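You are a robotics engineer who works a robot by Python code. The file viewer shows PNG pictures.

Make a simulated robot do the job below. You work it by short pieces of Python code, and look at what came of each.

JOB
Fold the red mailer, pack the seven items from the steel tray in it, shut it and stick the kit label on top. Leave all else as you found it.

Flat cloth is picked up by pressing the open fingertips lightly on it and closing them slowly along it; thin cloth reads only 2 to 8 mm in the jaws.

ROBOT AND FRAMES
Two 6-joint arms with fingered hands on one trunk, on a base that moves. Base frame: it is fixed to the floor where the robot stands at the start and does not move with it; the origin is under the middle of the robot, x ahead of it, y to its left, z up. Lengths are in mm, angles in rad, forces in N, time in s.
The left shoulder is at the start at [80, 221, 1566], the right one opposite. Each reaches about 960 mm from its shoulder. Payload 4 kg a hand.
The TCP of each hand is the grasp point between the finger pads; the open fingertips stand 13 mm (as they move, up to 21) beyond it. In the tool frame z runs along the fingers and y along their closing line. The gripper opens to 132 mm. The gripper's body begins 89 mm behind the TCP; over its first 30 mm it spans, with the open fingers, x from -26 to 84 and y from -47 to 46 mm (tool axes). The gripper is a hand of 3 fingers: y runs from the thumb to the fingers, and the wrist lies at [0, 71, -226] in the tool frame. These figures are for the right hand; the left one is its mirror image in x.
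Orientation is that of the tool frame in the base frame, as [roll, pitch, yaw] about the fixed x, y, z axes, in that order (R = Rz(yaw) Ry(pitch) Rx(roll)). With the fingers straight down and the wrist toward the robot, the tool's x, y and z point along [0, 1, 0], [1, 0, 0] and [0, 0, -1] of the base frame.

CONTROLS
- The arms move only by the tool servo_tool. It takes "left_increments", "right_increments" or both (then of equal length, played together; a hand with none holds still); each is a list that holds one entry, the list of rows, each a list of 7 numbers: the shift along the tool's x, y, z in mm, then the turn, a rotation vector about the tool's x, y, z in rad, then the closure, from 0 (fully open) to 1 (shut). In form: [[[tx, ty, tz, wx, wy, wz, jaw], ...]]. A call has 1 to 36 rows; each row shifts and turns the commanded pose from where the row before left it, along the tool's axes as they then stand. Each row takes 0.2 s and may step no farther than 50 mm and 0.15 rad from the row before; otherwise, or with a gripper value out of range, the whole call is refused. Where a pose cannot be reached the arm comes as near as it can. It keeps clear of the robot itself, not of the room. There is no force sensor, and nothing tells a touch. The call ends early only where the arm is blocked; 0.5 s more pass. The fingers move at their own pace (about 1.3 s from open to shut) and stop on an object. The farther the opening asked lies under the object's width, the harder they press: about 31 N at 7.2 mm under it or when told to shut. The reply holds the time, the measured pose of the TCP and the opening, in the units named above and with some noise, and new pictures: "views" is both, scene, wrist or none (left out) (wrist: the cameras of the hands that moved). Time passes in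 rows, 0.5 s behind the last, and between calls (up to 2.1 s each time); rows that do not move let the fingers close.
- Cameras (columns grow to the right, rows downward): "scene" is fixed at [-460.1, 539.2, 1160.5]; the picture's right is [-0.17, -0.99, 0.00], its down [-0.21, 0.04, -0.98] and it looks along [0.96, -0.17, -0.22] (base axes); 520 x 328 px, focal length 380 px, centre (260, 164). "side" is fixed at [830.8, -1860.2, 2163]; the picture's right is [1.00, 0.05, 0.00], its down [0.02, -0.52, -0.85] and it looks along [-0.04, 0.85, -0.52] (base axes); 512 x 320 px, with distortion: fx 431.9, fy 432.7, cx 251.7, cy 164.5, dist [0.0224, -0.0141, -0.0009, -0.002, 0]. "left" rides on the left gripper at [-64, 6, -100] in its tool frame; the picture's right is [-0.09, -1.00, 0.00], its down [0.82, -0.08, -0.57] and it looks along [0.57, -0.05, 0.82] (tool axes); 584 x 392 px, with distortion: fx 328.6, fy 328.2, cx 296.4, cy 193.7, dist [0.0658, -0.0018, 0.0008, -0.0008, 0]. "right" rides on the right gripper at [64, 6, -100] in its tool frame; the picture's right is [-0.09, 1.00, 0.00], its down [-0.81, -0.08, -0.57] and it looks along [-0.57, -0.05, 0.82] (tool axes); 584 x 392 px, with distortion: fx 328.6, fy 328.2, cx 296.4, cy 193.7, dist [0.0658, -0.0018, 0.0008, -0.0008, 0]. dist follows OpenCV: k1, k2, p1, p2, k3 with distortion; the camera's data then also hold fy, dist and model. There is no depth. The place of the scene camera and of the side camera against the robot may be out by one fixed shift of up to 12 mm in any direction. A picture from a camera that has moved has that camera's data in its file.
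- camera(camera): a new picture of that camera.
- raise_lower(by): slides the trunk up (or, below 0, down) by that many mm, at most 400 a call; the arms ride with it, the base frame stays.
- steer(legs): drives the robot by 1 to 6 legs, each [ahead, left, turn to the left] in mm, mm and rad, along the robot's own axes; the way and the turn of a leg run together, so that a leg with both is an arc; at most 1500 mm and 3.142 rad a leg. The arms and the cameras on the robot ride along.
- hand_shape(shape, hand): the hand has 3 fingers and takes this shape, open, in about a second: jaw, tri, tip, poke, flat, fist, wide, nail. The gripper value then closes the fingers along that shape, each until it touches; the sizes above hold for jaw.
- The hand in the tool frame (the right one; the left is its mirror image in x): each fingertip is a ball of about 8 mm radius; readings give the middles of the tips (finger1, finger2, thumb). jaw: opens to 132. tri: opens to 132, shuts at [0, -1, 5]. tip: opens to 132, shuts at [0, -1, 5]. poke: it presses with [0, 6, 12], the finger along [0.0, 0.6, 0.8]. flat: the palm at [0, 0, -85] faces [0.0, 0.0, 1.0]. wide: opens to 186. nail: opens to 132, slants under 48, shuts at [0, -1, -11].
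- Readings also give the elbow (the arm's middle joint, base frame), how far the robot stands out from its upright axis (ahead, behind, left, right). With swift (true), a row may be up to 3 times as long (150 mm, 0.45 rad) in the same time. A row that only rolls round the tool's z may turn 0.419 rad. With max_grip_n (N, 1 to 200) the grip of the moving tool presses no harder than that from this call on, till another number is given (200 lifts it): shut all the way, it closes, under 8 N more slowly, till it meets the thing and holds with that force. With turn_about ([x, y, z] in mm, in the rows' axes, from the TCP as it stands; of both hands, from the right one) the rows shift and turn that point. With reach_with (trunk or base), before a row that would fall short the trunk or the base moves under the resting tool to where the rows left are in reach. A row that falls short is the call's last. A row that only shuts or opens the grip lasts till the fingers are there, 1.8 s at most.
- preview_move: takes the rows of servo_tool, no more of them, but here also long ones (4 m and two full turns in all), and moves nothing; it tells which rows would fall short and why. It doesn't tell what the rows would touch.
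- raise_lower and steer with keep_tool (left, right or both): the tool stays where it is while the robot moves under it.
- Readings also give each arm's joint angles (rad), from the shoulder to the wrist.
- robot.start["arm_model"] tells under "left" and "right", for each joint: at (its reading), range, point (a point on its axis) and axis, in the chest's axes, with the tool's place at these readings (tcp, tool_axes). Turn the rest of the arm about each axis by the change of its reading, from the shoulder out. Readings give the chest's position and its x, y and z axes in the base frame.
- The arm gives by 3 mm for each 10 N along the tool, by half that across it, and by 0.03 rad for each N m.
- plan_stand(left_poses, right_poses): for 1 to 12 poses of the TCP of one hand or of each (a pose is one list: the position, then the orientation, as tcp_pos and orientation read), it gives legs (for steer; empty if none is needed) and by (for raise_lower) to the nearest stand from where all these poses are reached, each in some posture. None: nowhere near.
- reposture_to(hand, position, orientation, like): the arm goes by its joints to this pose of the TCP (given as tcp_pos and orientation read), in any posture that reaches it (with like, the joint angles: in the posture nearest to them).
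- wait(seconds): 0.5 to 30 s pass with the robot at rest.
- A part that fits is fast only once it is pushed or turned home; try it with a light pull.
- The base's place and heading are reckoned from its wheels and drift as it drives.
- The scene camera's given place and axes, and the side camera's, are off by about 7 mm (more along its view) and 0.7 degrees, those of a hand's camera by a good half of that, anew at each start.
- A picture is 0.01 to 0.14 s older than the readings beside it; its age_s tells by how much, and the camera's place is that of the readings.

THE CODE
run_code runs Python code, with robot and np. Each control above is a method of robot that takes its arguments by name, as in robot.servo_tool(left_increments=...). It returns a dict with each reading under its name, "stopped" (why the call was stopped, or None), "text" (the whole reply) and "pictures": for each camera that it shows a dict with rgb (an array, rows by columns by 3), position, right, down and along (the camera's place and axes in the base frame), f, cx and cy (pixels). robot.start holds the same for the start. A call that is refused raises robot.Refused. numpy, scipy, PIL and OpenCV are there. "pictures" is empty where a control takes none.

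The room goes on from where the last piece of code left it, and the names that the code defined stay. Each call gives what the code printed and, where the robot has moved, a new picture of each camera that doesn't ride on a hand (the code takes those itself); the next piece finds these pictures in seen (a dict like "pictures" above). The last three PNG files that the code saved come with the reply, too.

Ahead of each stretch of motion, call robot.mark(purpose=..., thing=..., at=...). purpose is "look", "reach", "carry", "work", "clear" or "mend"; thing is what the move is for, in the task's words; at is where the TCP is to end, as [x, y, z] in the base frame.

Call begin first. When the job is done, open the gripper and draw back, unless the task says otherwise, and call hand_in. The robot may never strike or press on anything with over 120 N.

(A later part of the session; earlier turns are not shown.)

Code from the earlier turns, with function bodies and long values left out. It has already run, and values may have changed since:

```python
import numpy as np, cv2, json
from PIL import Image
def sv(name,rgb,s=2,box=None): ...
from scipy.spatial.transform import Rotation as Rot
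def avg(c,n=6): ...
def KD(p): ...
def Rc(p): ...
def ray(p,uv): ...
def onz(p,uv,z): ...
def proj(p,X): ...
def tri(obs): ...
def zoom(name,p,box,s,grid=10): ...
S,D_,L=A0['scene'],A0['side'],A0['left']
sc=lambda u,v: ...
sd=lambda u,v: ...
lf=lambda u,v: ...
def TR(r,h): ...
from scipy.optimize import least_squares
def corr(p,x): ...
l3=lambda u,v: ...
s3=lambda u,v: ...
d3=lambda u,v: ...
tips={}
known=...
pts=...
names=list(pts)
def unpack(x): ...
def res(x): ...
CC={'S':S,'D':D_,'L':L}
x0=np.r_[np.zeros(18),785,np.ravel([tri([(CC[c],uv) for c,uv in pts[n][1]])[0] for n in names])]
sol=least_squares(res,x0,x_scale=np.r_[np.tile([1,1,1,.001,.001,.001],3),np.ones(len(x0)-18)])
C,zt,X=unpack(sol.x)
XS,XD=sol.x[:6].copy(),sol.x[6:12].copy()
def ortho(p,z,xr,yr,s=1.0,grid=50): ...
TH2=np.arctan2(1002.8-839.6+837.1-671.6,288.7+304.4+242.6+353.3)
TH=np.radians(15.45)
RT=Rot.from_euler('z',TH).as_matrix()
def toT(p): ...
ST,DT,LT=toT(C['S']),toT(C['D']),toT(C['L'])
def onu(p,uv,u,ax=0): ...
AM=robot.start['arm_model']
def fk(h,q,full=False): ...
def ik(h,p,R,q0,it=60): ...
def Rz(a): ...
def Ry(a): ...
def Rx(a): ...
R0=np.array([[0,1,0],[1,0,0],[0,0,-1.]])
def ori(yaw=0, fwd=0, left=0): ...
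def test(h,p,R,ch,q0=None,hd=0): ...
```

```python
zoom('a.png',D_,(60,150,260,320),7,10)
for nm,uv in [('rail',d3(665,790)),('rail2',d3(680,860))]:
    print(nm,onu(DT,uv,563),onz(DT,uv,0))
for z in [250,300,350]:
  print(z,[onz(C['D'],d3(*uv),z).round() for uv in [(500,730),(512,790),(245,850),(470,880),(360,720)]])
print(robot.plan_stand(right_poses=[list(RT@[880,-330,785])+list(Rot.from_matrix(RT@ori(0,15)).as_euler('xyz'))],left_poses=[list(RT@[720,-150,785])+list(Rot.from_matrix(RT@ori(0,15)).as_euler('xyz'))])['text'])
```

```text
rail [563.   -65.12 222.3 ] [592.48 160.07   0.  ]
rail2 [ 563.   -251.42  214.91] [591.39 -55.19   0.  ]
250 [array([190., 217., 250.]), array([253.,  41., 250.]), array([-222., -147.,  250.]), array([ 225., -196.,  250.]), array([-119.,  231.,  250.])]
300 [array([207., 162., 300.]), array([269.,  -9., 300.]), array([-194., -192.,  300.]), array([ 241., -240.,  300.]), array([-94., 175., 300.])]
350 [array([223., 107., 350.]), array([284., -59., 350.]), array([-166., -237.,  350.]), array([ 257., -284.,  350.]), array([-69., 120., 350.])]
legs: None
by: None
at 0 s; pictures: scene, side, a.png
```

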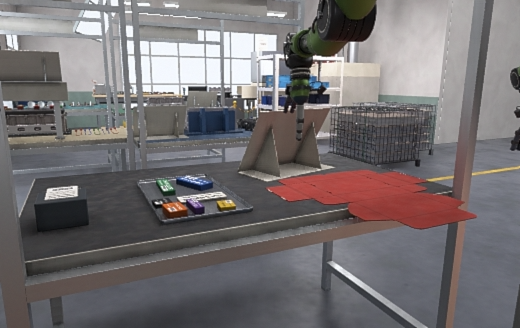

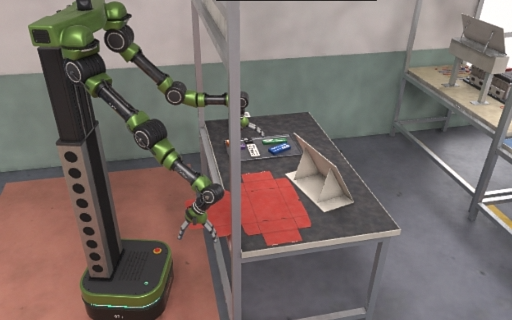

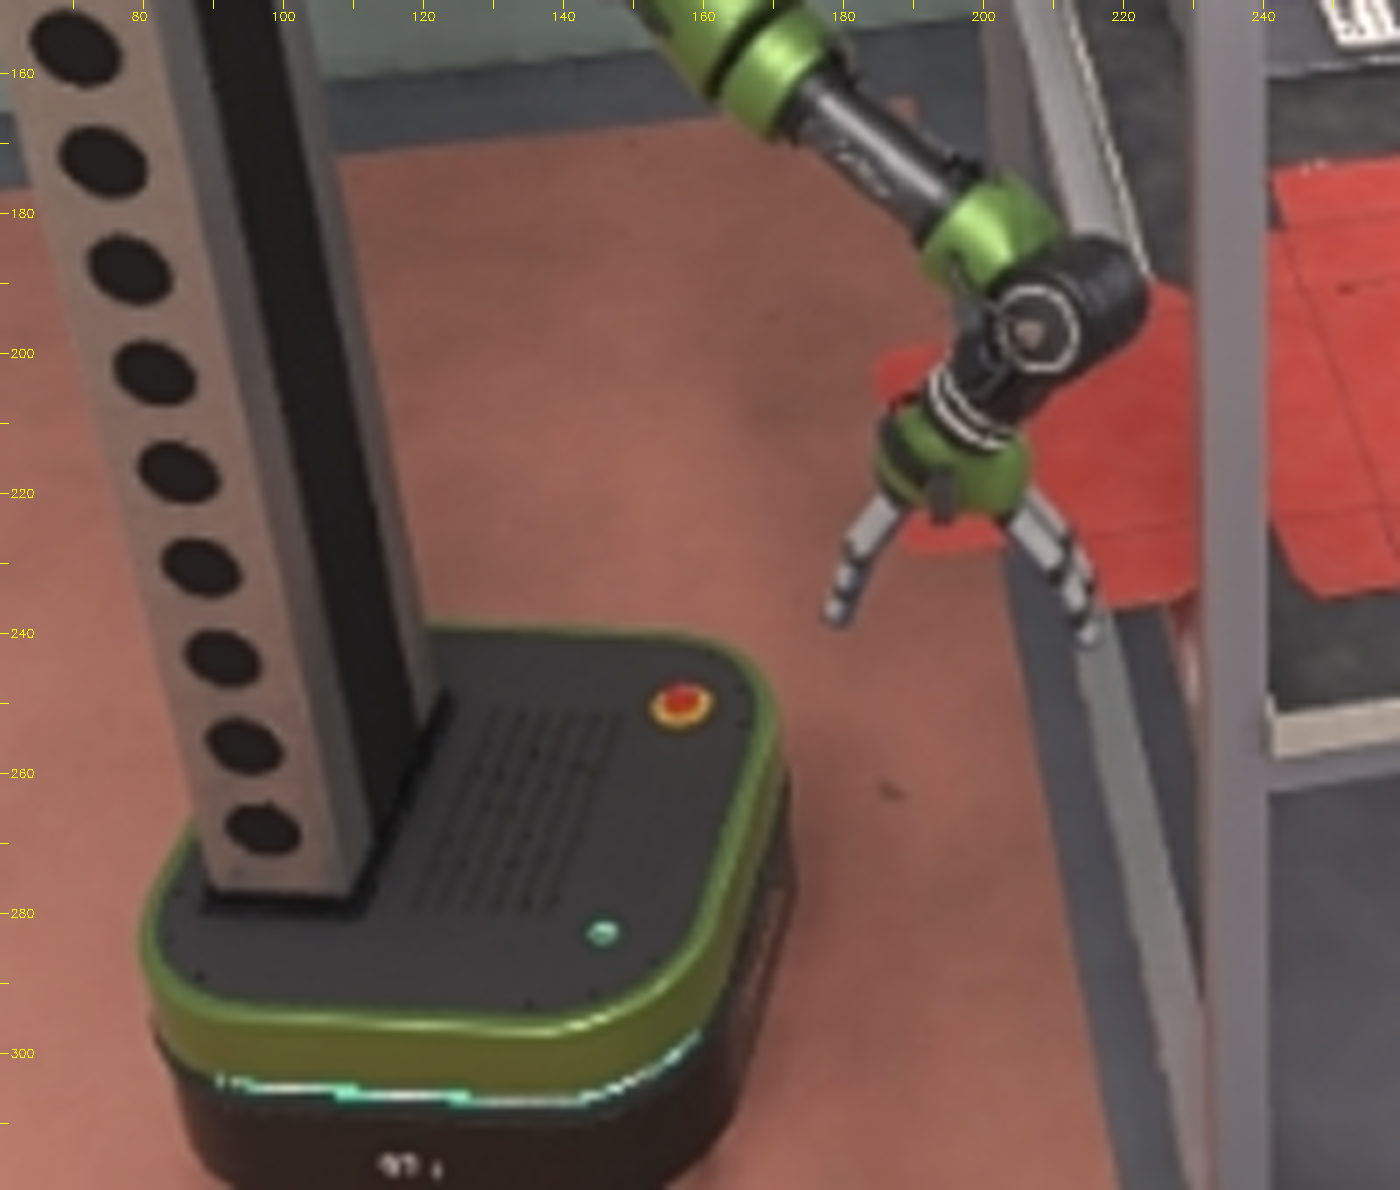

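```python
from scipy.spatial.transform import Slerp
from scipy.interpolate import PchipInterpolator
ST_={'r':robot.start}
cmd={}
def meas(h,r=None):
    p,R=TR(r or ST_['r'],h); return RT.T@p,RT.T@R
def resync(hs=('left','right')):
    for h in hs:
        p,R=meas(h); cmd[h]=[p,R,cmd[h][2] if h in cmd else 0.0]
resync()
def chest(r=None):
    r=r or ST_['r']; return RT.T@np.array(r['chest position']),RT.T@np.array(r['chest axes']).T
def rv(Ra,Rb): return Rot.from_matrix(Ra.T@Rb).as_rotvec()
def path(h,wps,v=40,w=0.13,n=None,start=None,ease=True):
    """wps: list of (pos,R,jaw), None keeps. Smooth path through them, returned as poses per row."""
    cur=start or cmd[h]; K=[[np.array(cur[0],float),cur[1],cur[2]]]
    for wp in wps:
        wp=list(wp)+[None]*(3-len(wp))
        K.append([np.array(wp[0],float) if wp[0] is not None else K[-1][0],wp[1] if wp[1] is not None else K[-1][1],wp[2] if wp[2] is not None else K[-1][2]])
    d=[max(np.linalg.norm(b[0]-a[0])/v,np.linalg.norm(rv(a[1],b[1]))/w,abs(b[2]-a[2])/0.16,1e-3) for a,b in zip(K,K[1:])]
    s=np.r_[0,np.cumsum(d)]
    fp=PchipInterpolator(s,np.array([k[0] for k in K])) if len(K)>2 else (lambda t:K[0][0]+np.outer(t/s[-1],K[1][0]-K[0][0]))
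    fr=Slerp(s,Rot.from_matrix([k[1] for k in K]))
    N=n or int(np.ceil(s[-1]))+(1 if ease and s[-1]>1.5 else 0)
    while True:
        wt=np.ones(N)
        if ease and N>2: wt[0]=wt[-1]=0.5
        t=np.minimum(np.cumsum(wt)/wt.sum()*s[-1],s[-1])
        out=[[p,R,j] for p,R,j in zip(fp(t),fr(t).as_matrix(),np.interp(t,s,[k[2] for k in K]))]
        q=[K[0]]+out
        if n or all(np.linalg.norm(b[0]-a[0])<49.5 and np.linalg.norm(rv(a[1],b[1]))<0.149 for a,b in zip(q,q[1:])): return out
        N+=1
def rows(h,poses):
    c=cmd[h]; out=[]
    for p in poses:
        out.append([float(x) for x in np.r_[c[1].T@(p[0]-c[0]),rv(c[1],p[1]),np.clip(p[2],0,1)]]); c=p
    return out
def both(lw,rw,**k):
    n=max(len(path('left',lw,**k)),len(path('right',rw,**k))); return dict(left=path('left',lw,n=n,**k),right=path('right',rw,n=n,**k))
def status(r=None):
    r=r or ST_['r']
    for h in ['left','right']:
        p,R=meas(h,r); print(h,p.round(1),'err',(p-cmd[h][0]).round(1),'rot',np.degrees(cmd[h][1]@rv(cmd[h][1],R)).round(1),'gap',r[h+'_finger_gap'],'q',np.round(r[h+'_joint angles'],2))
    print('t',r['time_s'],'chest',chest(r)[0].round(1),'stopped',r['stopped'])
def check(h,poses,ch=None,verbose=False):
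    c,Rch=ch or chest(); q=np.array(ST_['r'][h+'_joint angles']); worst=0; rg=np.array(AM[h]['range']); mm=9; post=1e9; dq=0
    for i,p in enumerate(poses):
        q1,ep,er=ik(h,Rch.T@(p[0]-c),Rch.T@p[1],q); dq=max(dq,np.abs(q1-q).max()); q=q1; worst=max(worst,ep,er*300)
        mg=np.delete(np.minimum(q-rg[:,0],rg[:,1]-q),2).min(); mm=min(mm,mg)
        P=fk(h,q,True)[2]@Rch.T+c
        seg=np.vstack([np.linspace(P[1],P[3],8),np.linspace(P[3],P[5],12),np.linspace(P[5],p[0],6)])
        post=min(post,np.linalg.norm(np.maximum(np.abs(seg[:,:2]-POST)-23,0),axis=1).min())
        if verbose: print(i,p[0].round(),q.round(2),round(ep),round(er,2),'elb',P[3].round(),'wr',P[5].round())
    print(h,len(poses),'rows; ik miss',round(worst,1),'limit margin',round(mm,2),'max dq',round(dq,2),'post axis dist',round(post),'q end',q.round(2),'elb',P[3].round(),'wr',P[5].round())
    return worst
POST=np.array([562,-555.])
LOG=[]
def go(left=None,right=None,quiet=False,**kw):
    D={h:list(p) for h,p in (('left',left),('right',right)) if p}
    n=max(len(p) for p in D.values())
    for h in D: D[h]+= [D[h][-1]]*(n-len(D[h]))
    nc=int(np.ceil(n/36)); m=int(np.ceil(n/nc))
    for i in range(0,n,m):
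        a={h+'_increments':[rows(h,p[i:i+m])] for h,p in D.items()}
        r=robot.servo_tool(**a,**kw); ST_['r']=r; LOG.append(r)
        for h,p in D.items(): cmd[h]=list(p[i:i+m][-1])
        if r['stopped']: print('STOPPED',r['text']); break
    if not quiet: status(r)
    return r
def mark(purpose,thing,at): robot.mark(purpose=purpose,thing=thing,at=[float(x) for x in RT@np.array(at,float)])
# pre-pose: where the hands should be after the drive and the trunk move
GOAL=np.array([225,-120,1400.]); c0,Rc0=chest()
def pre(p,R): return (c0+Rz(-15.45)@(np.array(p,float)-GOAL),Rz(-15.45)@R)
pl=pre((740,-80,960),ori(-135,0)); pr=pre((740,-330,960),ori(135,0))
mv=both([pl],[pr])
for h in mv: check(h,mv[h],verbose=True)
print(robot.preview_move(left_increments=[rows('left',mv['left'])],right_increments=[rows('right',mv['right'])])['text'])
```

```text
0 [ 754.   14. 1030.] [-0.01  0.65  0.    0.96 -0.02 -1.81 -0.05] 0 0.0 elb [ 382.  121. 1290.] wr [ 712.   26. 1263.]
1 [ 741.    8. 1036.] [-0.03  0.61  0.    1.03 -0.08 -1.86 -0.16] 0 0.0 elb [ 372.  119. 1282.] wr [ 701.   17. 1268.]
2 [ 728.    2. 1041.] [-0.05  0.59  0.    1.09 -0.13 -1.9  -0.27] 0 0.0 elb [ 363.  116. 1275.] wr [ 689.    8. 1274.]
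3 [ 715.   -4. 1046.] [-0.07  0.56  0.    1.15 -0.19 -1.93 -0.39] 0 0.0 elb [ 354.  114. 1269.] wr [ 678.   -2. 1279.]
4 [ 702.  -11. 1051.] [-0.1   0.53  0.    1.21 -0.24 -1.95 -0.5 ] 0 0.0 elb [ 345.  112. 1263.] wr [ 666.  -11. 1285.]
5 [ 689.  -17. 1056.] [-0.12  0.51  0.    1.26 -0.3  -1.97 -0.62] 0 0.0 elb [ 336.  109. 1258.] wr [ 653.  -21. 1290.]
6 [ 676.  -23. 1062.] [-0.15  0.49  0.    1.31 -0.35 -1.98 -0.74] 0 0.0 elb [ 328.  107. 1253.] wr [ 640.  -31. 1295.]
7 [ 663.  -29. 1067.] [-0.17  0.47  0.    1.36 -0.41 -1.99 -0.86] 0 0.0 elb [ 319.  105. 1249.] wr [ 627.  -40. 1300.]
8 [ 649.  -35. 1072.] [-0.2   0.45  0.    1.41 -0.45 -1.98 -0.98] 0 0.0 elb [ 311.  103. 1245.] wr [ 613.  -50. 1305.]
9 [ 636.  -42. 1077.] [-0.23  0.43  0.    1.46 -0.5  -1.98 -1.09] 0 0.0 elb [ 303.  101. 1241.] wr [ 599.  -59. 1310.]
10 [ 623.  -48. 1082.] [-0.26  0.41  0.    1.5  -0.54 -1.97 -1.21] 0 0.0 elb [ 295.  100. 1237.] wr [ 585.  -69. 1315.]
11 [ 610.  -54. 1087.] [-0.29  0.39  0.    1.54 -0.58 -1.96 -1.32] 0 0.0 elb [ 287.   98. 1234.] wr [ 570.  -78. 1319.]
12 [ 597.  -60. 1093.] [-0.32  0.37  0.    1.58 -0.61 -1.94 -1.43] 0 0.0 elb [ 279.   97. 1231.] wr [ 555.  -87. 1324.]
13 [ 584.  -67. 1098.] [-0.35  0.35  0.    1.62 -0.64 -1.92 -1.54] 0 0.0 elb [ 271.   96. 1228.] wr [ 539.  -95. 1328.]
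14 [ 571.  -73. 1103.] [-0.38  0.34  0.    1.66 -0.66 -1.91 -1.64] 0 0.0 elb [ 263.   95. 1225.] wr [ 524. -104. 1333.]
15 [ 558.  -79. 1108.] [-0.41  0.32  0.    1.7  -0.67 -1.89 -1.74] 0 0.0 elb [ 256.   94. 1223.] wr [ 508. -111. 1337.]
16 [ 545.  -85. 1113.] [-0.45  0.31  0.    1.73 -0.69 -1.86 -1.85] 0 0.0 elb [ 249.   93. 1221.] wr [ 491. -119. 1341.]
17 [ 532.  -92. 1119.] [-0.48  0.29  0.    1.77 -0.69 -1.84 -1.94] 0 0.0 elb [ 242.   93. 1219.] wr [ 475. -126. 1346.]
18 [ 519.  -98. 1124.] [-0.52  0.28  0.    1.8  -0.7  -1.82 -2.04] 0 0.0 elb [ 235.   92. 1217.] wr [ 459. -133. 1350.]
19 [ 512. -101. 1126.] [-0.54  0.27  0.    1.81 -0.7  -1.81 -2.09] 0 0.0 elb [ 232.   92. 1216.] wr [ 451. -136. 1352.]
left 20 rows; ik miss 0.0 limit margin 0.02 max dq 0.12 post axis dist 406 q end [-0.54  0.27  0.    1.81 -0.7  -1.81 -2.09] elb [ 232.   92. 1216.] wr [ 451. -136. 1352.]
0 [ 394. -627.  954.] [ 0.47  0.79  0.    0.43 -0.35 -1.84 -0.52] 0 0.0 elb [ 235. -433. 1331.] wr [ 463. -642. 1180.]
1 [ 396. -612.  963.] [ 0.44  0.67  0.    0.69 -0.41 -1.93 -0.66] 0 0.0 elb [ 219. -405. 1297.] wr [ 467. -618. 1189.]
2 [ 399. -596.  973.] [ 0.4   0.6   0.    0.85 -0.47 -1.97 -0.78] 0 0.0 elb [ 208. -385. 1278.] wr [ 470. -594. 1198.]
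3 [ 402. -581.  982.] [ 0.37  0.54  0.    0.98 -0.53 -1.99 -0.9 ] 0 0.0 elb [ 199. -367. 1264.] wr [ 472. -569. 1208.]
4 [ 405. -566.  991.] [ 0.33  0.49  0.    1.09 -0.58 -1.99 -1.02] 0 0.0 elb [ 190. -352. 1252.] wr [ 472. -546. 1217.]
5 [ 408. -550. 1001.] [ 0.3   0.44  0.    1.19 -0.62 -1.99 -1.13] 0 0.0 elb [ 182. -338. 1243.] wr [ 472. -522. 1226.]
6 [ 410. -535. 1010.] [ 0.26  0.4   0.    1.28 -0.66 -1.98 -1.24] 0 0.0 elb [ 174. -325. 1236.] wr [ 471. -499. 1235.]
7 [ 413. -519. 1019.] [ 0.22  0.36  0.    1.37 -0.69 -1.96 -1.35] 0 0.0 elb [ 166. -313. 1229.] wr [ 469. -476. 1245.]
8 [ 416. -504. 1028.] [ 0.19  0.33  0.    1.44 -0.71 -1.93 -1.45] 0 0.0 elb [ 158. -303. 1223.] wr [ 466. -454. 1254.]
9 [ 419. -489. 1038.] [ 0.15  0.29  0.    1.52 -0.72 -1.91 -1.55] 0 0.0 elb [ 151. -293. 1219.] wr [ 462. -433. 1263.]
10 [ 422. -473. 1047.] [ 0.12  0.27  0.    1.59 -0.73 -1.88 -1.64] 0 0.0 elb [ 144. -285. 1215.] wr [ 458. -412. 1273.]
11 [ 424. -458. 1056.] [ 0.08  0.24  0.    1.65 -0.73 -1.85 -1.73] 0 0.0 elb [ 137. -277. 1211.] wr [ 453. -393. 1282.]
12 [ 427. -442. 1066.] [ 0.05  0.22  0.    1.71 -0.73 -1.82 -1.82] 0 0.0 elb [ 130. -270. 1208.] wr [ 447. -375. 1291.]
13 [ 430. -427. 1075.] [ 0.01  0.2   0.    1.76 -0.71 -1.79 -1.91] 0 0.0 elb [ 124. -265. 1206.] wr [ 442. -357. 1301.]
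14 [ 433. -411. 1084.] [-0.02  0.18  0.    1.82 -0.7  -1.77 -2.  ] 0 0.0 elb [ 119. -260. 1204.] wr [ 436. -341. 1310.]
15 [ 436. -396. 1094.] [-0.05  0.16  0.    1.87 -0.67 -1.74 -2.09] 0 0.0 elb [ 114. -255. 1202.] wr [ 430. -326. 1319.]
16 [ 438. -381. 1103.] [-0.08  0.15  0.    1.91 -0.64 -1.71 -2.17] 0 0.0 elb [ 110. -251. 1201.] wr [ 424. -311. 1329.]
17 [ 441. -365. 1112.] [-0.11  0.14  0.    1.95 -0.61 -1.69 -2.26] 0 0.0 elb [ 107. -248. 1200.] wr [ 418. -298. 1338.]
18 [ 444. -350. 1122.] [-0.14  0.13  0.    1.99 -0.57 -1.67 -2.35] 0 0.0 elb [ 105. -245. 1200.] wr [ 413. -286. 1347.]
19 [ 445. -342. 1126.] [-0.15  0.13  0.    2.01 -0.55 -1.66 -2.39] 0 0.0 elb [ 104. -244. 1200.] wr [ 411. -281. 1352.]
right 20 rows; ik miss 0.0 limit margin 0.01 max dq 0.26 post axis dist 67 q end [-0.15  0.13  0.    2.01 -0.55 -1.66 -2.39] elb [ 104. -244. 1200.] wr [ 411. -281. 1352.]
every row is in reach
left fingertips at the last pose, as now bent (base frame): [[458.0, -4.0, 1122.0], [475.0, -21.0, 1122.0], [572.0, 93.0, 1123.0]]
right fingertips at the last pose, as now bent (base frame): [[459.0, -166.0, 1125.0], [476.0, -149.0, 1125.0], [573.0, -263.0, 1126.0]]
at 0 s; pictures: scene, side
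```

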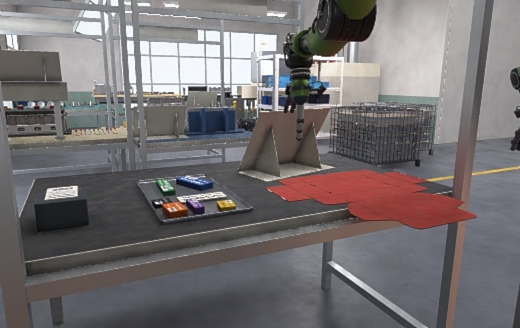

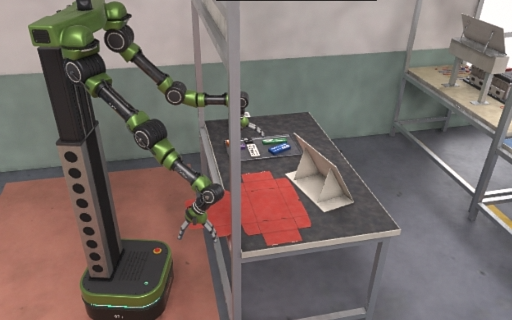

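```python
pl=pre((770,-30,980),ori(-135,0)); pr=pre((770,-370,980),ori(135,0))
Rm=cmd['right'][1]@Rot.from_rotvec(rv(cmd['right'][1],pr[1])*0.3).as_matrix()
mv=both([pl],[((360,-560,1010),Rm),pr])
for h in mv: check(h,mv[h])
mark('reach','red mailer',(770,-370,980))
go(**mv)
d=RT@np.array([225,-120,0.])-np.r_[ST_['r']['robot x, y, heading'][:2],0]; th=TH-ST_['r']['robot x, y, heading'][2]
a=Rz(-np.degrees(th/2))@d/np.sinc(th/2/np.pi)
r=robot.steer(legs=[[float(a[0]),float(a[1]),float(th)]]); ST_['r']=r; print(r['text'])
```

```text
left 20 rows; ik miss 0.0 limit margin 0.03 max dq 0.12 post axis dist 439 q end [-0.41  0.31  0.    1.83 -0.66 -1.78 -2.21] elb [ 252.   98. 1220.] wr [ 493.  -96. 1372.]
right 20 rows; ik miss 3.5 limit margin 0.0 max dq 0.29 post axis dist 99 q end [-0.05  0.22  0.    1.96 -0.5  -1.65 -2.49] elb [ 134. -260. 1209.] wr [ 429. -327. 1372.]
left [ 721.9    3.9 1049.3] err [167.6  64.8 -97. ] rot [-29.2  -3.7 107.3] gap 132.2 q [-0.06  0.56  0.    1.17 -0.2  -1.94 -0.41]
right [ 372.4 -603.3  977.7] err [ -91.3 -214.7 -168.6] rot [  -0.1    0.1 -117.2] gap 131.5 q [ 0.44  0.51  0.    1.02 -0.51 -2.02 -0.86]
t 1.9 chest [   5.3   -3.  1565.7] stopped None
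time_s: 6.2
left_tcp_pos: [734.7, 214.3, 1051.2]
left_orientation: [2.712, -0.096, 1.197]
left_finger_gap: 132.2
left_shape: jaw
left_fingertips: [[-11.6, 73.8, 5.3], [11.9, 73.9, 4.9], [-0.1, -74.9, 4.4]]
left_joint angles: [-0.056, 0.564, 0.0, 1.169, -0.195, -1.943, -0.41]
left_elbow: [350.9, 207.5, 1270.2]
right_tcp_pos: [594.1, -472.1, 977.0]
right_orientation: [-3.141, -0.001, 1.937]
right_finger_gap: 131.5
right_shape: jaw
right_fingertips: [[12.1, 73.8, 5.2], [-11.6, 74.3, 5.4], [-0.4, -75.3, 4.7]]
right_joint angles: [0.443, 0.511, 0.0, 1.018, -0.511, -2.018, -0.864]
right_elbow: [343.8, -314.6, 1257.3]
trunk travel left (down, up): [-818.0, 22.0]
robot x, y, heading: [48.5, -17.0, 0.053]
stands out: [776.0, 290.0, 295.0, 531.0]
chest position: [55.4, -17.9, 1566.2]
chest axes: [[0.9985, 0.054, -0.0032], [-0.054, 0.9985, 0.0007], [0.0033, -0.0005, 1.0]]
stopped in leg 1: the robot was blocked (the scanner: something stands in an arm's way); the commanded pose is now the measured one
at 6 s; pictures: scene, side
```

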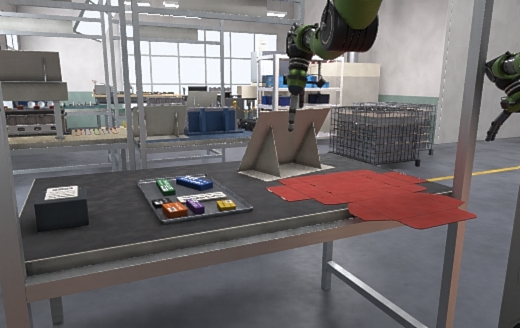

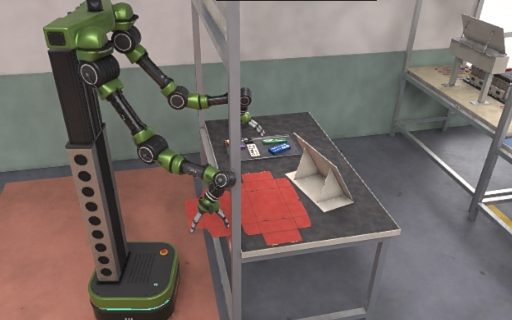

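```python
print(LOG[-1]['text']); print([k for k in LOG[-1] if k not in robot.start])
resync(); status()
```

```text
time_s: 1.9
left_tcp_pos: [694.8, 196.1, 1049.3]
left_orientation: [2.711, -0.096, 1.143]
left_finger_gap: 132.2
left_shape: jaw
left_fingertips: [[-11.6, 73.8, 5.3], [11.9, 73.9, 4.9], [-0.1, -74.9, 4.4]]
left_joint angles: [-0.056, 0.564, 0.0, 1.166, -0.195, -1.941, -0.41]
left_elbow: [311.4, 206.8, 1267.7]
right_tcp_pos: [519.7, -482.3, 977.7]
right_orientation: [-3.14, -0.001, 1.882]
right_finger_gap: 131.5
right_shape: jaw
right_fingertips: [[12.1, 73.8, 5.2], [-11.6, 74.3, 5.4], [-0.4, -75.3, 4.7]]
right_joint angles: [0.443, 0.511, 0.0, 1.016, -0.511, -2.018, -0.864]
right_elbow: [274.7, -312.9, 1258.5]
right hand out of reach, approached as far as the arm can: row 4 (row 4: joint 5 at its end (1 is at the shoulder); short by 21.0 mm and 0.122 rad)
left joints allow a turn about the tool's z of: [2.618, -3.491]
right joints allow a turn about the tool's z of: [0.0, -2.094]
trunk travel left (down, up): [-819.0, 21.0]
robot x, y, heading: [2.4, 1.1, 0.001]
stands out: [776.0, 290.0, 295.0, 531.0]
chest position: [5.9, -1.5, 1565.7]
chest axes: [[1.0, 0.0, -0.0032], [0.0, 1.0, 0.0008], [0.0032, -0.0008, 1.0]]
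['right hand out of reach, approached as far as the arm can', "left joints allow a turn about the tool's z of", "right joints allow a turn about the tool's z of"]
left [ 765.2   10.8 1051.2] err [0. 0. 0.] rot [0. 0. 0.] gap 132.2 q [-0.06  0.56  0.    1.17 -0.2  -1.94 -0.41]
right [ 446.9 -613.3  977. ] err [0. 0. 0.] rot [0. 0. 0.] gap 131.5 q [ 0.44  0.51  0.    1.02 -0.51 -2.02 -0.86]
t 6.2 chest [  48.6  -32.  1566.2] stopped stopped in leg 1: the robot was blocked (the scanner: something stands in an arm's way); the commanded pose is now the measured one
at 6 s; pictures: none, as the robot has not moved
```

```python
def cam(c,n=1):
    p=avg(c,n)
    if c=='scene': p=corr(p,XS)
    if c=='side': p=corr(p,XD)
    return toT(p)
s1,d1,r1=cam('scene',4),cam('side',4),cam('right')
c,Rch=chest(); P=fk('right',ST_['r']['right_joint angles'],True)[2]@Rch.T+c; print(P.round())
for p,box,nm,s in [(s1,(400,0,520,328),'a.png',4),(d1,(130,100,300,280),'b.png',6)]:
    im=zoom(None,p,box,s)
    for X_ in [P[3],P[5],P[6],meas('right')[0]]+[[u,v,z] for u in (540,585) for v in (-528,-573) for z in (780,1000,1200)]:
        u,v=(proj(p,np.array(X_,float))+.5-box[:2])*s; cv2.circle(im,(int(u),int(v)),3,(0,255,255),-1)
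    Image.fromarray(im).save(nm)
sv('c.png',r1['rgb'],1.5)
```

```text
[[  74. -262. 1670.]
 [  74. -262. 1566.]
 [ 118. -296. 1468.]
 [ 246. -395. 1258.]
 [ 331. -461. 1216.]
 [ 515. -603. 1206.]
 [ 470. -608. 1152.]]
at 6 s; pictures: a.png, b.png, c.png
```

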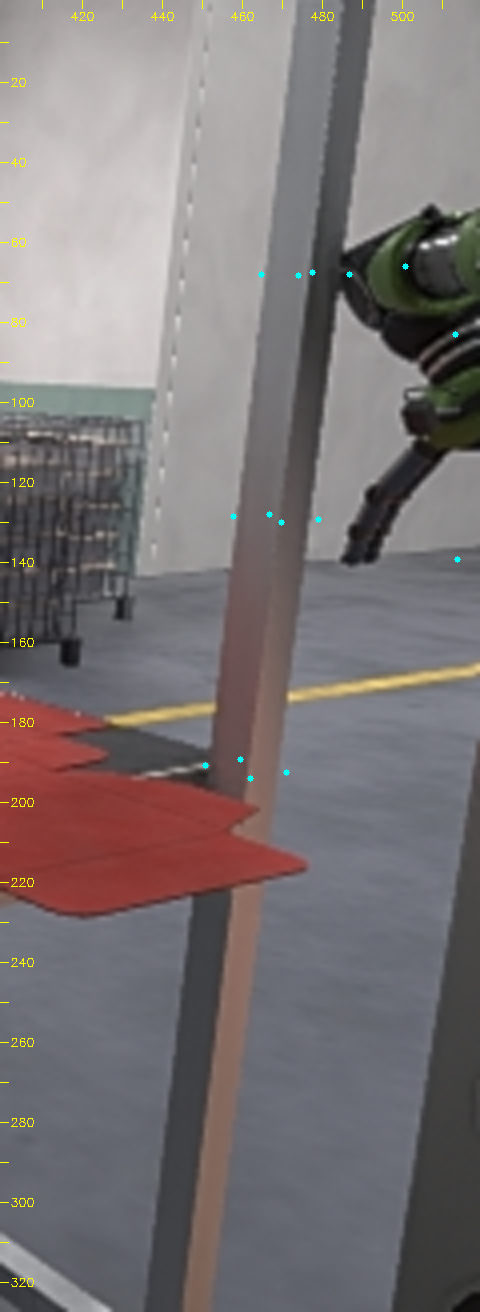

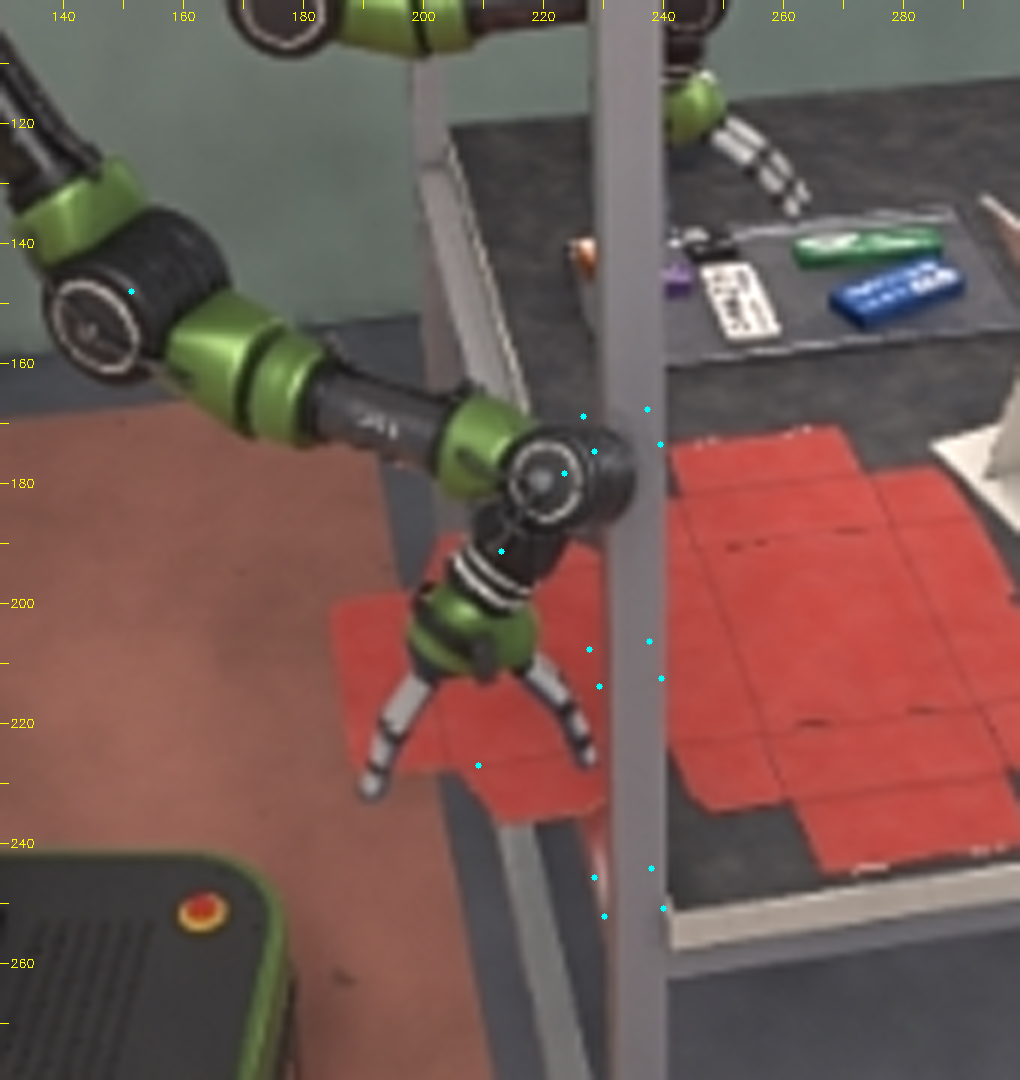

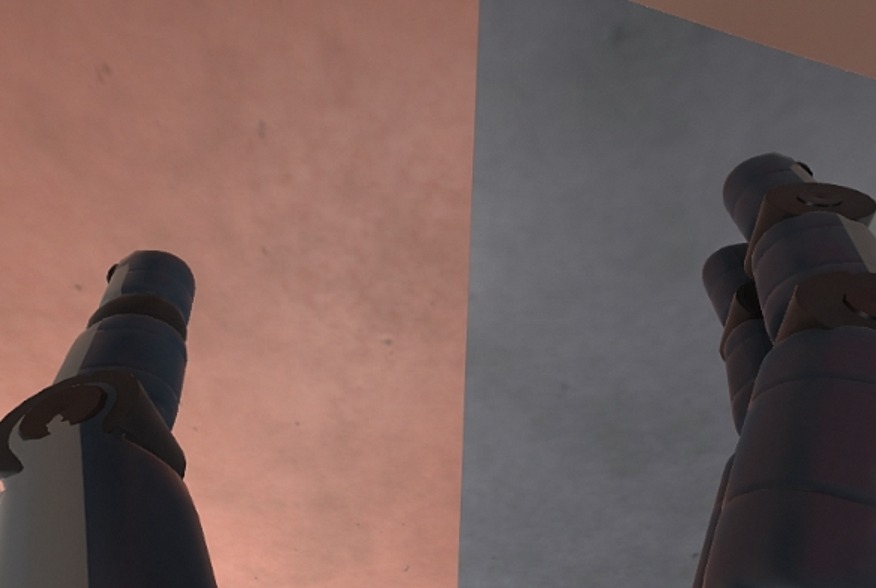

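```python
class Short(Exception): pass
def go(left=None,right=None,quiet=False,tol=12,force=False,**kw):
    D={h:list(p) for h,p in (('left',left),('right',right)) if p}
    if not force:
        for h in D:
            if not ok(h,D[h]): check(h,D[h],verbose=True); raise Short('plan not ok for '+h)
    n=max(len(p) for p in D.values())
    for h in D: D[h]+= [D[h][-1]]*(n-len(D[h]))
    nc=int(np.ceil(n/36)); m=int(np.ceil(n/nc))
    for i in range(0,n,m):
        a={h+'_increments':[rows(h,p[i:i+m])] for h,p in D.items()}
        r=robot.servo_tool(**a,**kw); ST_['r']=r; LOG.append(r)
        for h,p in D.items(): cmd[h]=list(p[i:i+m][-1])
        extra=[k for k in r if k not in robot.start]
        bad=r['stopped'] or any('reach' in k or 'short' in k or 'block' in k for k in extra) or any(np.linalg.norm(meas(h)[0]-cmd[h][0])>tol for h in D)
        if extra: print({k:r[k] for k in extra})
        if bad:
            status(r); raise Short(str(r['stopped']))
    if not quiet: status(r)
    return r
def ok(h,poses,mg=0.02):
    c,Rch=chest(); q=np.array(ST_['r'][h+'_joint angles']); rg=np.array(AM[h]['range'])
    for i,p in enumerate(poses):
        q,ep,er=ik(h,Rch.T@(p[0]-c),Rch.T@p[1],q)
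        if ep>1 or er>0.004 or (i>0 and np.delete(np.minimum(q-rg[:,0],rg[:,1]-q),2).min()<mg): return False
    return True
c0,Rc0=chest(); hd=np.degrees(ST_['r']['robot x, y, heading'][2]-TH)
def pre(p,R): return (c0+Rz(hd)@(np.array(p,float)-GOAL),Rz(hd)@R)
pl=pre((770,-30,980),ori(-135,0)); pr=pre((770,-370,980),ori(135,0)); print(pl[0],pr[0])
mv=both([pl],[((425,-600,985),ori(12,14)),((440,-500,1050),ori(65,10)),pr])
check('left',mv['left']); check('right',mv['right'],verbose=True)
```

```text
[ 600.24  -61.27 1146.2 ] [ 527.15 -393.32 1146.2 ]
left 19 rows; ik miss 0.0 limit margin 0.03 max dq 0.11 post axis dist 433 q end [-0.41  0.31  0.    1.83 -0.66 -1.78 -2.21] elb [ 290.   82. 1220.] wr [ 541.  -99. 1372.]
0 [ 440. -611.  978.] [ 0.46  0.46  0.    1.1  -0.5  -1.99 -0.9 ] 0 0.0 elb [ 231. -388. 1248.] wr [ 498. -602. 1208.]
1 [ 428. -605.  982.] [ 0.49  0.35  0.    1.3  -0.46 -1.95 -0.98] 0 0.0 elb [ 198. -368. 1227.] wr [ 459. -592. 1216.]
2 [ 425. -597.  987.] [ 0.5   0.28  0.    1.42 -0.43 -1.9  -1.05] 0 0.0 elb [ 179. -354. 1216.] wr [ 438. -580. 1222.]
3 [ 426. -587.  993.] [ 0.48  0.24  0.    1.48 -0.47 -1.88 -1.15] 0 0.0 elb [ 173. -344. 1212.] wr [ 438. -563. 1227.]
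4 [ 427. -575. 1000.] [ 0.44  0.21  0.    1.55 -0.51 -1.85 -1.24] 0 0.0 elb [ 166. -333. 1208.] wr [ 437. -543. 1234.]
5 [ 428. -562. 1009.] [ 0.41  0.18  0.    1.61 -0.54 -1.83 -1.33] 0 0.0 elb [ 159. -323. 1204.] wr [ 437. -523. 1242.]
6 [ 431. -547. 1018.] [ 0.37  0.15  0.    1.68 -0.57 -1.81 -1.42] 0 0.0 elb [ 152. -313. 1201.] wr [ 436. -501. 1250.]
7 [ 433. -532. 1028.] [ 0.33  0.12  0.    1.74 -0.6  -1.78 -1.5 ] 0 0.0 elb [ 144. -305. 1198.] wr [ 435. -480. 1258.]
8 [ 436. -517. 1038.] [ 0.29  0.09  0.    1.8  -0.61 -1.76 -1.59] 0 0.0 elb [ 138. -297. 1196.] wr [ 433. -459. 1267.]
9 [ 439. -503. 1048.] [ 0.25  0.07  0.    1.85 -0.63 -1.73 -1.68] 0 0.0 elb [ 131. -291. 1195.] wr [ 431. -440. 1276.]
10 [ 443. -490. 1058.] [ 0.21  0.06  0.    1.89 -0.63 -1.71 -1.77] 0 0.0 elb [ 129. -287. 1194.] wr [ 431. -425. 1285.]
11 [ 449. -477. 1068.] [ 0.18  0.06  0.    1.92 -0.63 -1.69 -1.87] 0 0.0 elb [ 129. -285. 1194.] wr [ 433. -411. 1295.]
12 [ 458. -464. 1079.] [ 0.14  0.06  0.    1.94 -0.62 -1.68 -1.96] 0 0.0 elb [ 133. -284. 1195.] wr [ 438. -398. 1305.]
13 [ 468. -451. 1090.] [ 0.11  0.08  0.    1.96 -0.6  -1.67 -2.06] 0 0.0 elb [ 139. -284. 1196.] wr [ 444. -385. 1316.]
14 [ 479. -438. 1102.] [ 0.07  0.1   0.    1.97 -0.59 -1.66 -2.15] 0 0.0 elb [ 147. -284. 1197.] wr [ 452. -373. 1328.]
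15 [ 492. -425. 1114.] [ 0.03  0.13  0.    1.98 -0.57 -1.66 -2.25] 0 0.0 elb [ 157. -283. 1199.] wr [ 461. -361. 1340.]
16 [ 505. -412. 1127.] [ 0.    0.16  0.    1.97 -0.54 -1.65 -2.34] 0 0.0 elb [ 169. -283. 1202.] wr [ 472. -350. 1352.]
17 [ 520. -400. 1140.] [-0.03  0.2   0.    1.97 -0.51 -1.65 -2.44] 0 0.0 elb [ 183. -283. 1206.] wr [ 483. -339. 1365.]
18 [ 527. -393. 1146.] [-0.05  0.22  0.    1.96 -0.5  -1.65 -2.49] 0 0.0 elb [ 191. -282. 1208.] wr [ 489. -334. 1372.]
right 19 rows; ik miss 0.0 limit margin 0.01 max dq 0.2 post axis dist 48 q end [-0.05  0.22  0.    1.96 -0.5  -1.65 -2.49] elb [ 191. -282. 1208.] wr [ 489. -334. 1372.]
at 6 s; pictures: none, as the robot has not moved
```

```python
mark('mend','red mailer',(770,-370,980))
go(**mv)
def drive(u,v,hdg=0,**kw):
    x,y,t=ST_['r']['robot x, y, heading']; th=TH+np.radians(hdg)-t
    a=Rz(-np.degrees(t+th/2))@(RT@np.array([u,v,0.])-[x,y,0])/np.sinc(th/2/np.pi)
    r=robot.steer(legs=[[float(a[0]),float(a[1]),float(th)]],**kw); ST_['r']=r; resync(); status()
    if r['stopped']: raise Short(r['stopped'])
def lift(by,**kw):
    r=robot.raise_lower(by=float(by),**kw); ST_['r']=r; resync(); status()
    if r['stopped']: raise Short(r['stopped'])
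mark('reach','red mailer',(770,-370,980))
drive(225,-120)
lift(1400-chest()[0][2])
V1={c:cam(c,3) for c in ['left','right']}
sv('a.png',V1['left']['rgb'],2.5); sv('b.png',V1['right']['rgb'],2.5)
```

```text
{"left joints allow a turn about the tool's z of": [0.873, -0.349], "right joints allow a turn about the tool's z of": [0.698, -0.524]}
left [ 599.5  -59.6 1145.9] err [-0.7  1.7 -0.3] rot [-0.3  0.  -0.1] gap 132.2 q [-0.41  0.3   0.    1.86 -0.66 -1.79 -2.22]
right [ 529.  -391.7 1146. ] err [ 1.8  1.7 -0.2] rot [-0.2 -0.  -0.1] gap 131.5 q [-0.06  0.21  0.    1.97 -0.51 -1.66 -2.48]
t 11.3 chest [  47.8  -32.2 1566. ] stopped None
left [ 781.9  -33.2 1145.2] err [0. 0. 0.] rot [0. 0. 0.] gap 132.2 q [-0.41  0.3   0.    1.86 -0.65 -1.79 -2.22]
right [ 783.  -373.2 1144.9] err [0. 0. 0.] rot [0. 0. 0.] gap 131.5 q [-0.05  0.21  0.    1.97 -0.51 -1.66 -2.48]
t 13.7 chest [ 237.7 -123.5 1564.9] stopped None
left [779.1 -31.9 981.2] err [0. 0. 0.] rot [0. 0. 0.] gap 132.2 q [-0.4   0.29  0.    1.85 -0.65 -1.78 -2.21]
right [ 780.2 -373.2  981.6] err [0. 0. 0.] rot [0. 0. 0.] gap 131.5 q [-0.05  0.21  0.    1.96 -0.51 -1.65 -2.48]
t 16.4 chest [ 233.2 -122.2 1402.1] stopped None
at 16 s; pictures: scene, side, a.png, b.png
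```

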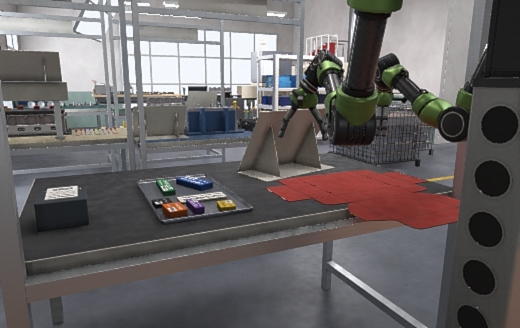

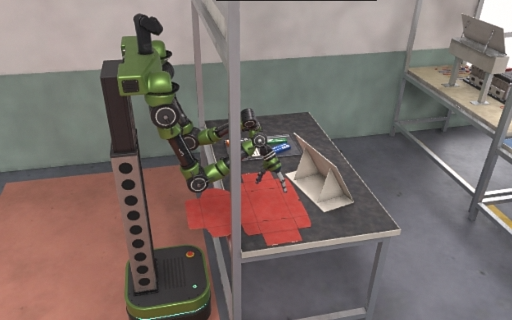

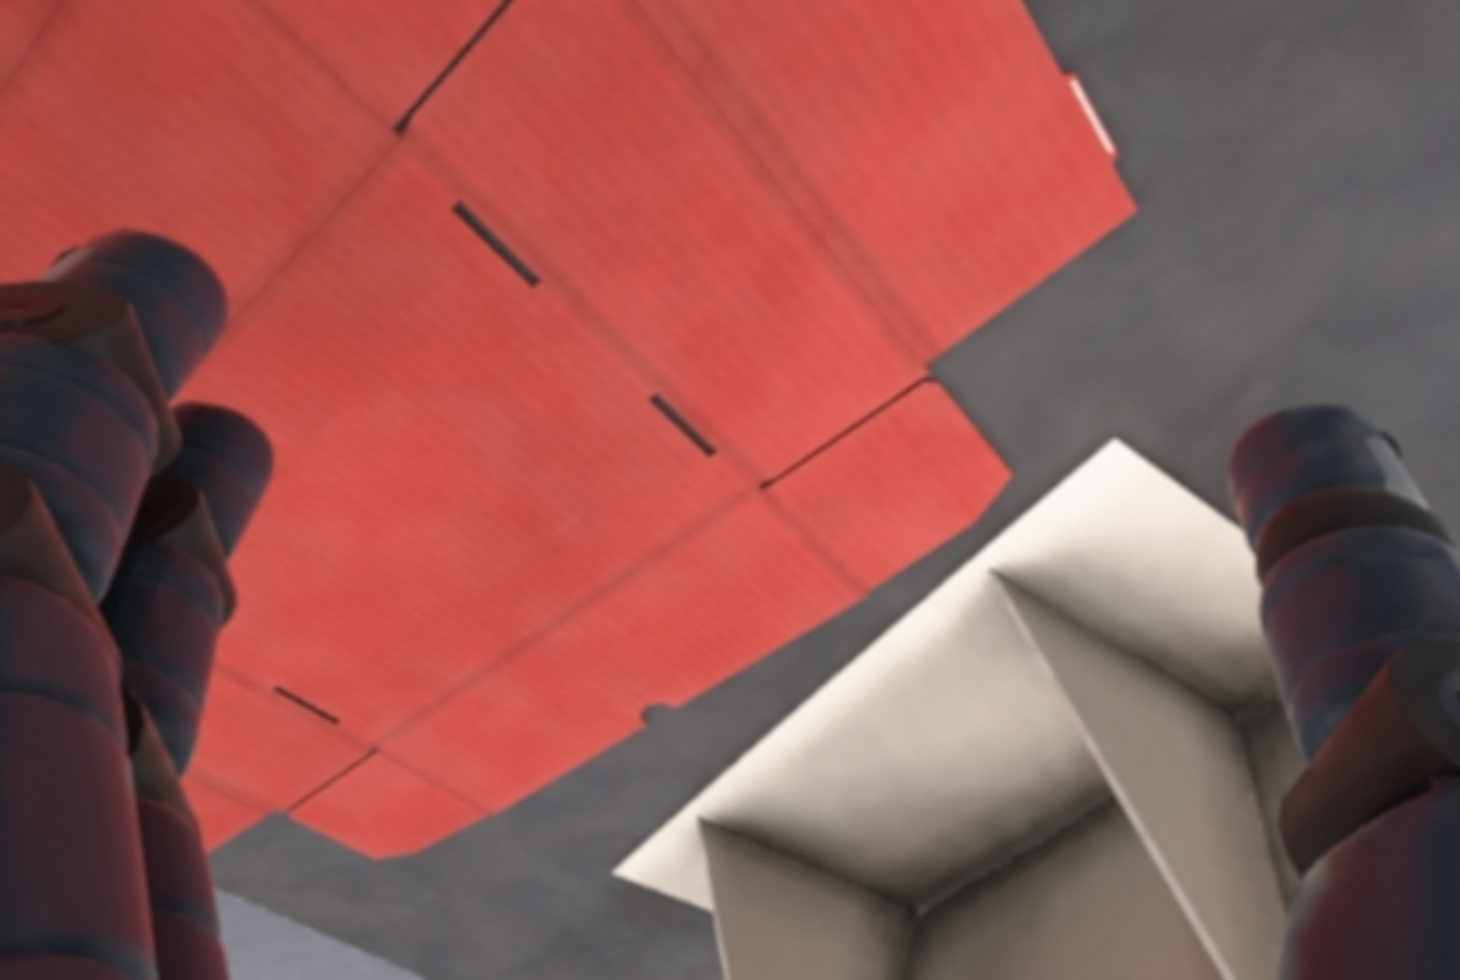

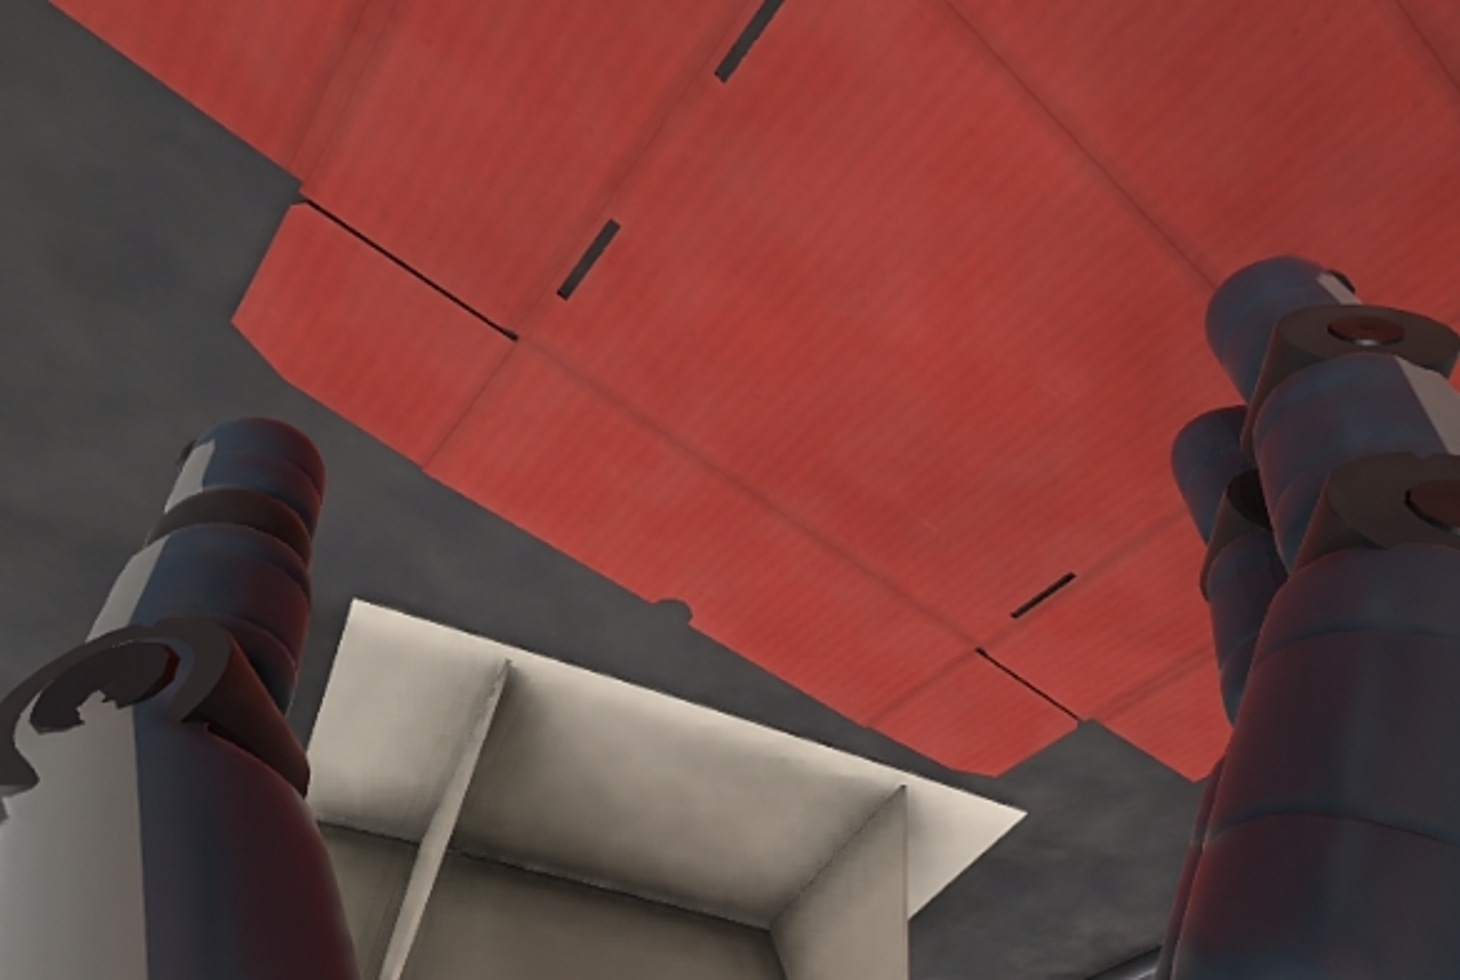

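```python
def corrm(p,x):  # correction in the camera's own axes
    q=dict(p); R=Rc(p); q['position']=np.array(p['position'])+x[:3]@R
    q['right'],q['down'],q['along']=Rot.from_rotvec(x[3:6]).as_matrix()@R; return q
z25=lambda u,v:(u/2.5-.5,v/2.5-.5)
M=[((762,487),(977,650),0),((377,749),(517,338),0),((683,425),(1044,595),0),((307,705),(588,259),0),((1013,473),(995,777),0),((375,858),(231,320),0),((1138,210),(1195,782),0),
((1116,437),(1027,813),None),((612,873),(354,598),None),((989,569),(905,785),None),((698,818),(509,659),None),((931,378),(1079,720),0),((917,910),(773,930),None)]
for a,b,_ in M: print(*tri([(V1['left'],z25(*a)),(V1['right'],z25(*b))]))
# fingertip balls in the pictures
for h in ['left','right']:
    p,R=meas(h); im=zoom(None,V1[h],(0,0,584,392),2.5,0)
    for t in ST_['r'][h+'_fingertips']:
        X_=p+R@np.array(t); u,v=(proj(V1[h],X_)+.5)*2.5; d=np.linalg.norm(X_-V1[h]['position'])
        cv2.circle(im,(int(u),int(v)),int(2.5*328*8/((X_-V1[h]['position'])@V1[h]['along'])),(0,255,255),1); print(h,u,v)
    Image.fromarray(im).save(h+'.png')
```

```text
[ 897.61 -119.93  781.08] [array([-0.5, -0.8]), array([-0.4,  0.7])]
[ 894.67 -392.82  786.5 ] [array([-0.9, -1.3]), array([-1.2,  1.9])]
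[ 850.95 -124.97  781.86] [array([-0.5, -0.7]), array([-0.5,  0.6])]
[ 849.5  -389.08  787.44] [array([-0.7, -0.8]), array([-0.8,  1.3])]
[962.67 -30.94 779.7 ] [array([-0.7, -1.1]), array([-0.4,  0.9])]
[ 956.75 -477.7   787.53] [array([-0.8, -1.7]), array([-1.8,  2.5])]
[890.69  58.68 778.75] [array([-0.6, -0.9]), array([-0.4,  0.5])]
[974.07  11.2  779.04] [array([-0.9, -1.2]), array([-0.4,  1. ])]
[1065.54 -381.95  785.52] [array([-0.9, -2.4]), array([-1.8,  2.8])]
[1001.58  -66.71  781.76] [array([-1.1, -1.7]), array([-0.7,  1.5])]
[1058.13 -302.3   784.11] [array([-1.2, -2.6]), array([-1.6,  2.9])]
[900.46 -33.25 778.21] [array([-0.8, -1.2]), array([-0.6,  0.9])]
[1028.97 -153.11  892.19] [array([ -5.5, -11.9]), array([-2.8, 11.3])]
left 186.43804311851596 311.9016076585625
left 232.70051846250468 461.1144267950782
left 1232.6845986876044 473.01906541017587
right 1284.5082426992667 303.03735128383886
right 1239.9673665159773 452.9116479461393
right 231.70674440739157 470.86892520003767
at 16 s; pictures: left.png, right.png
```

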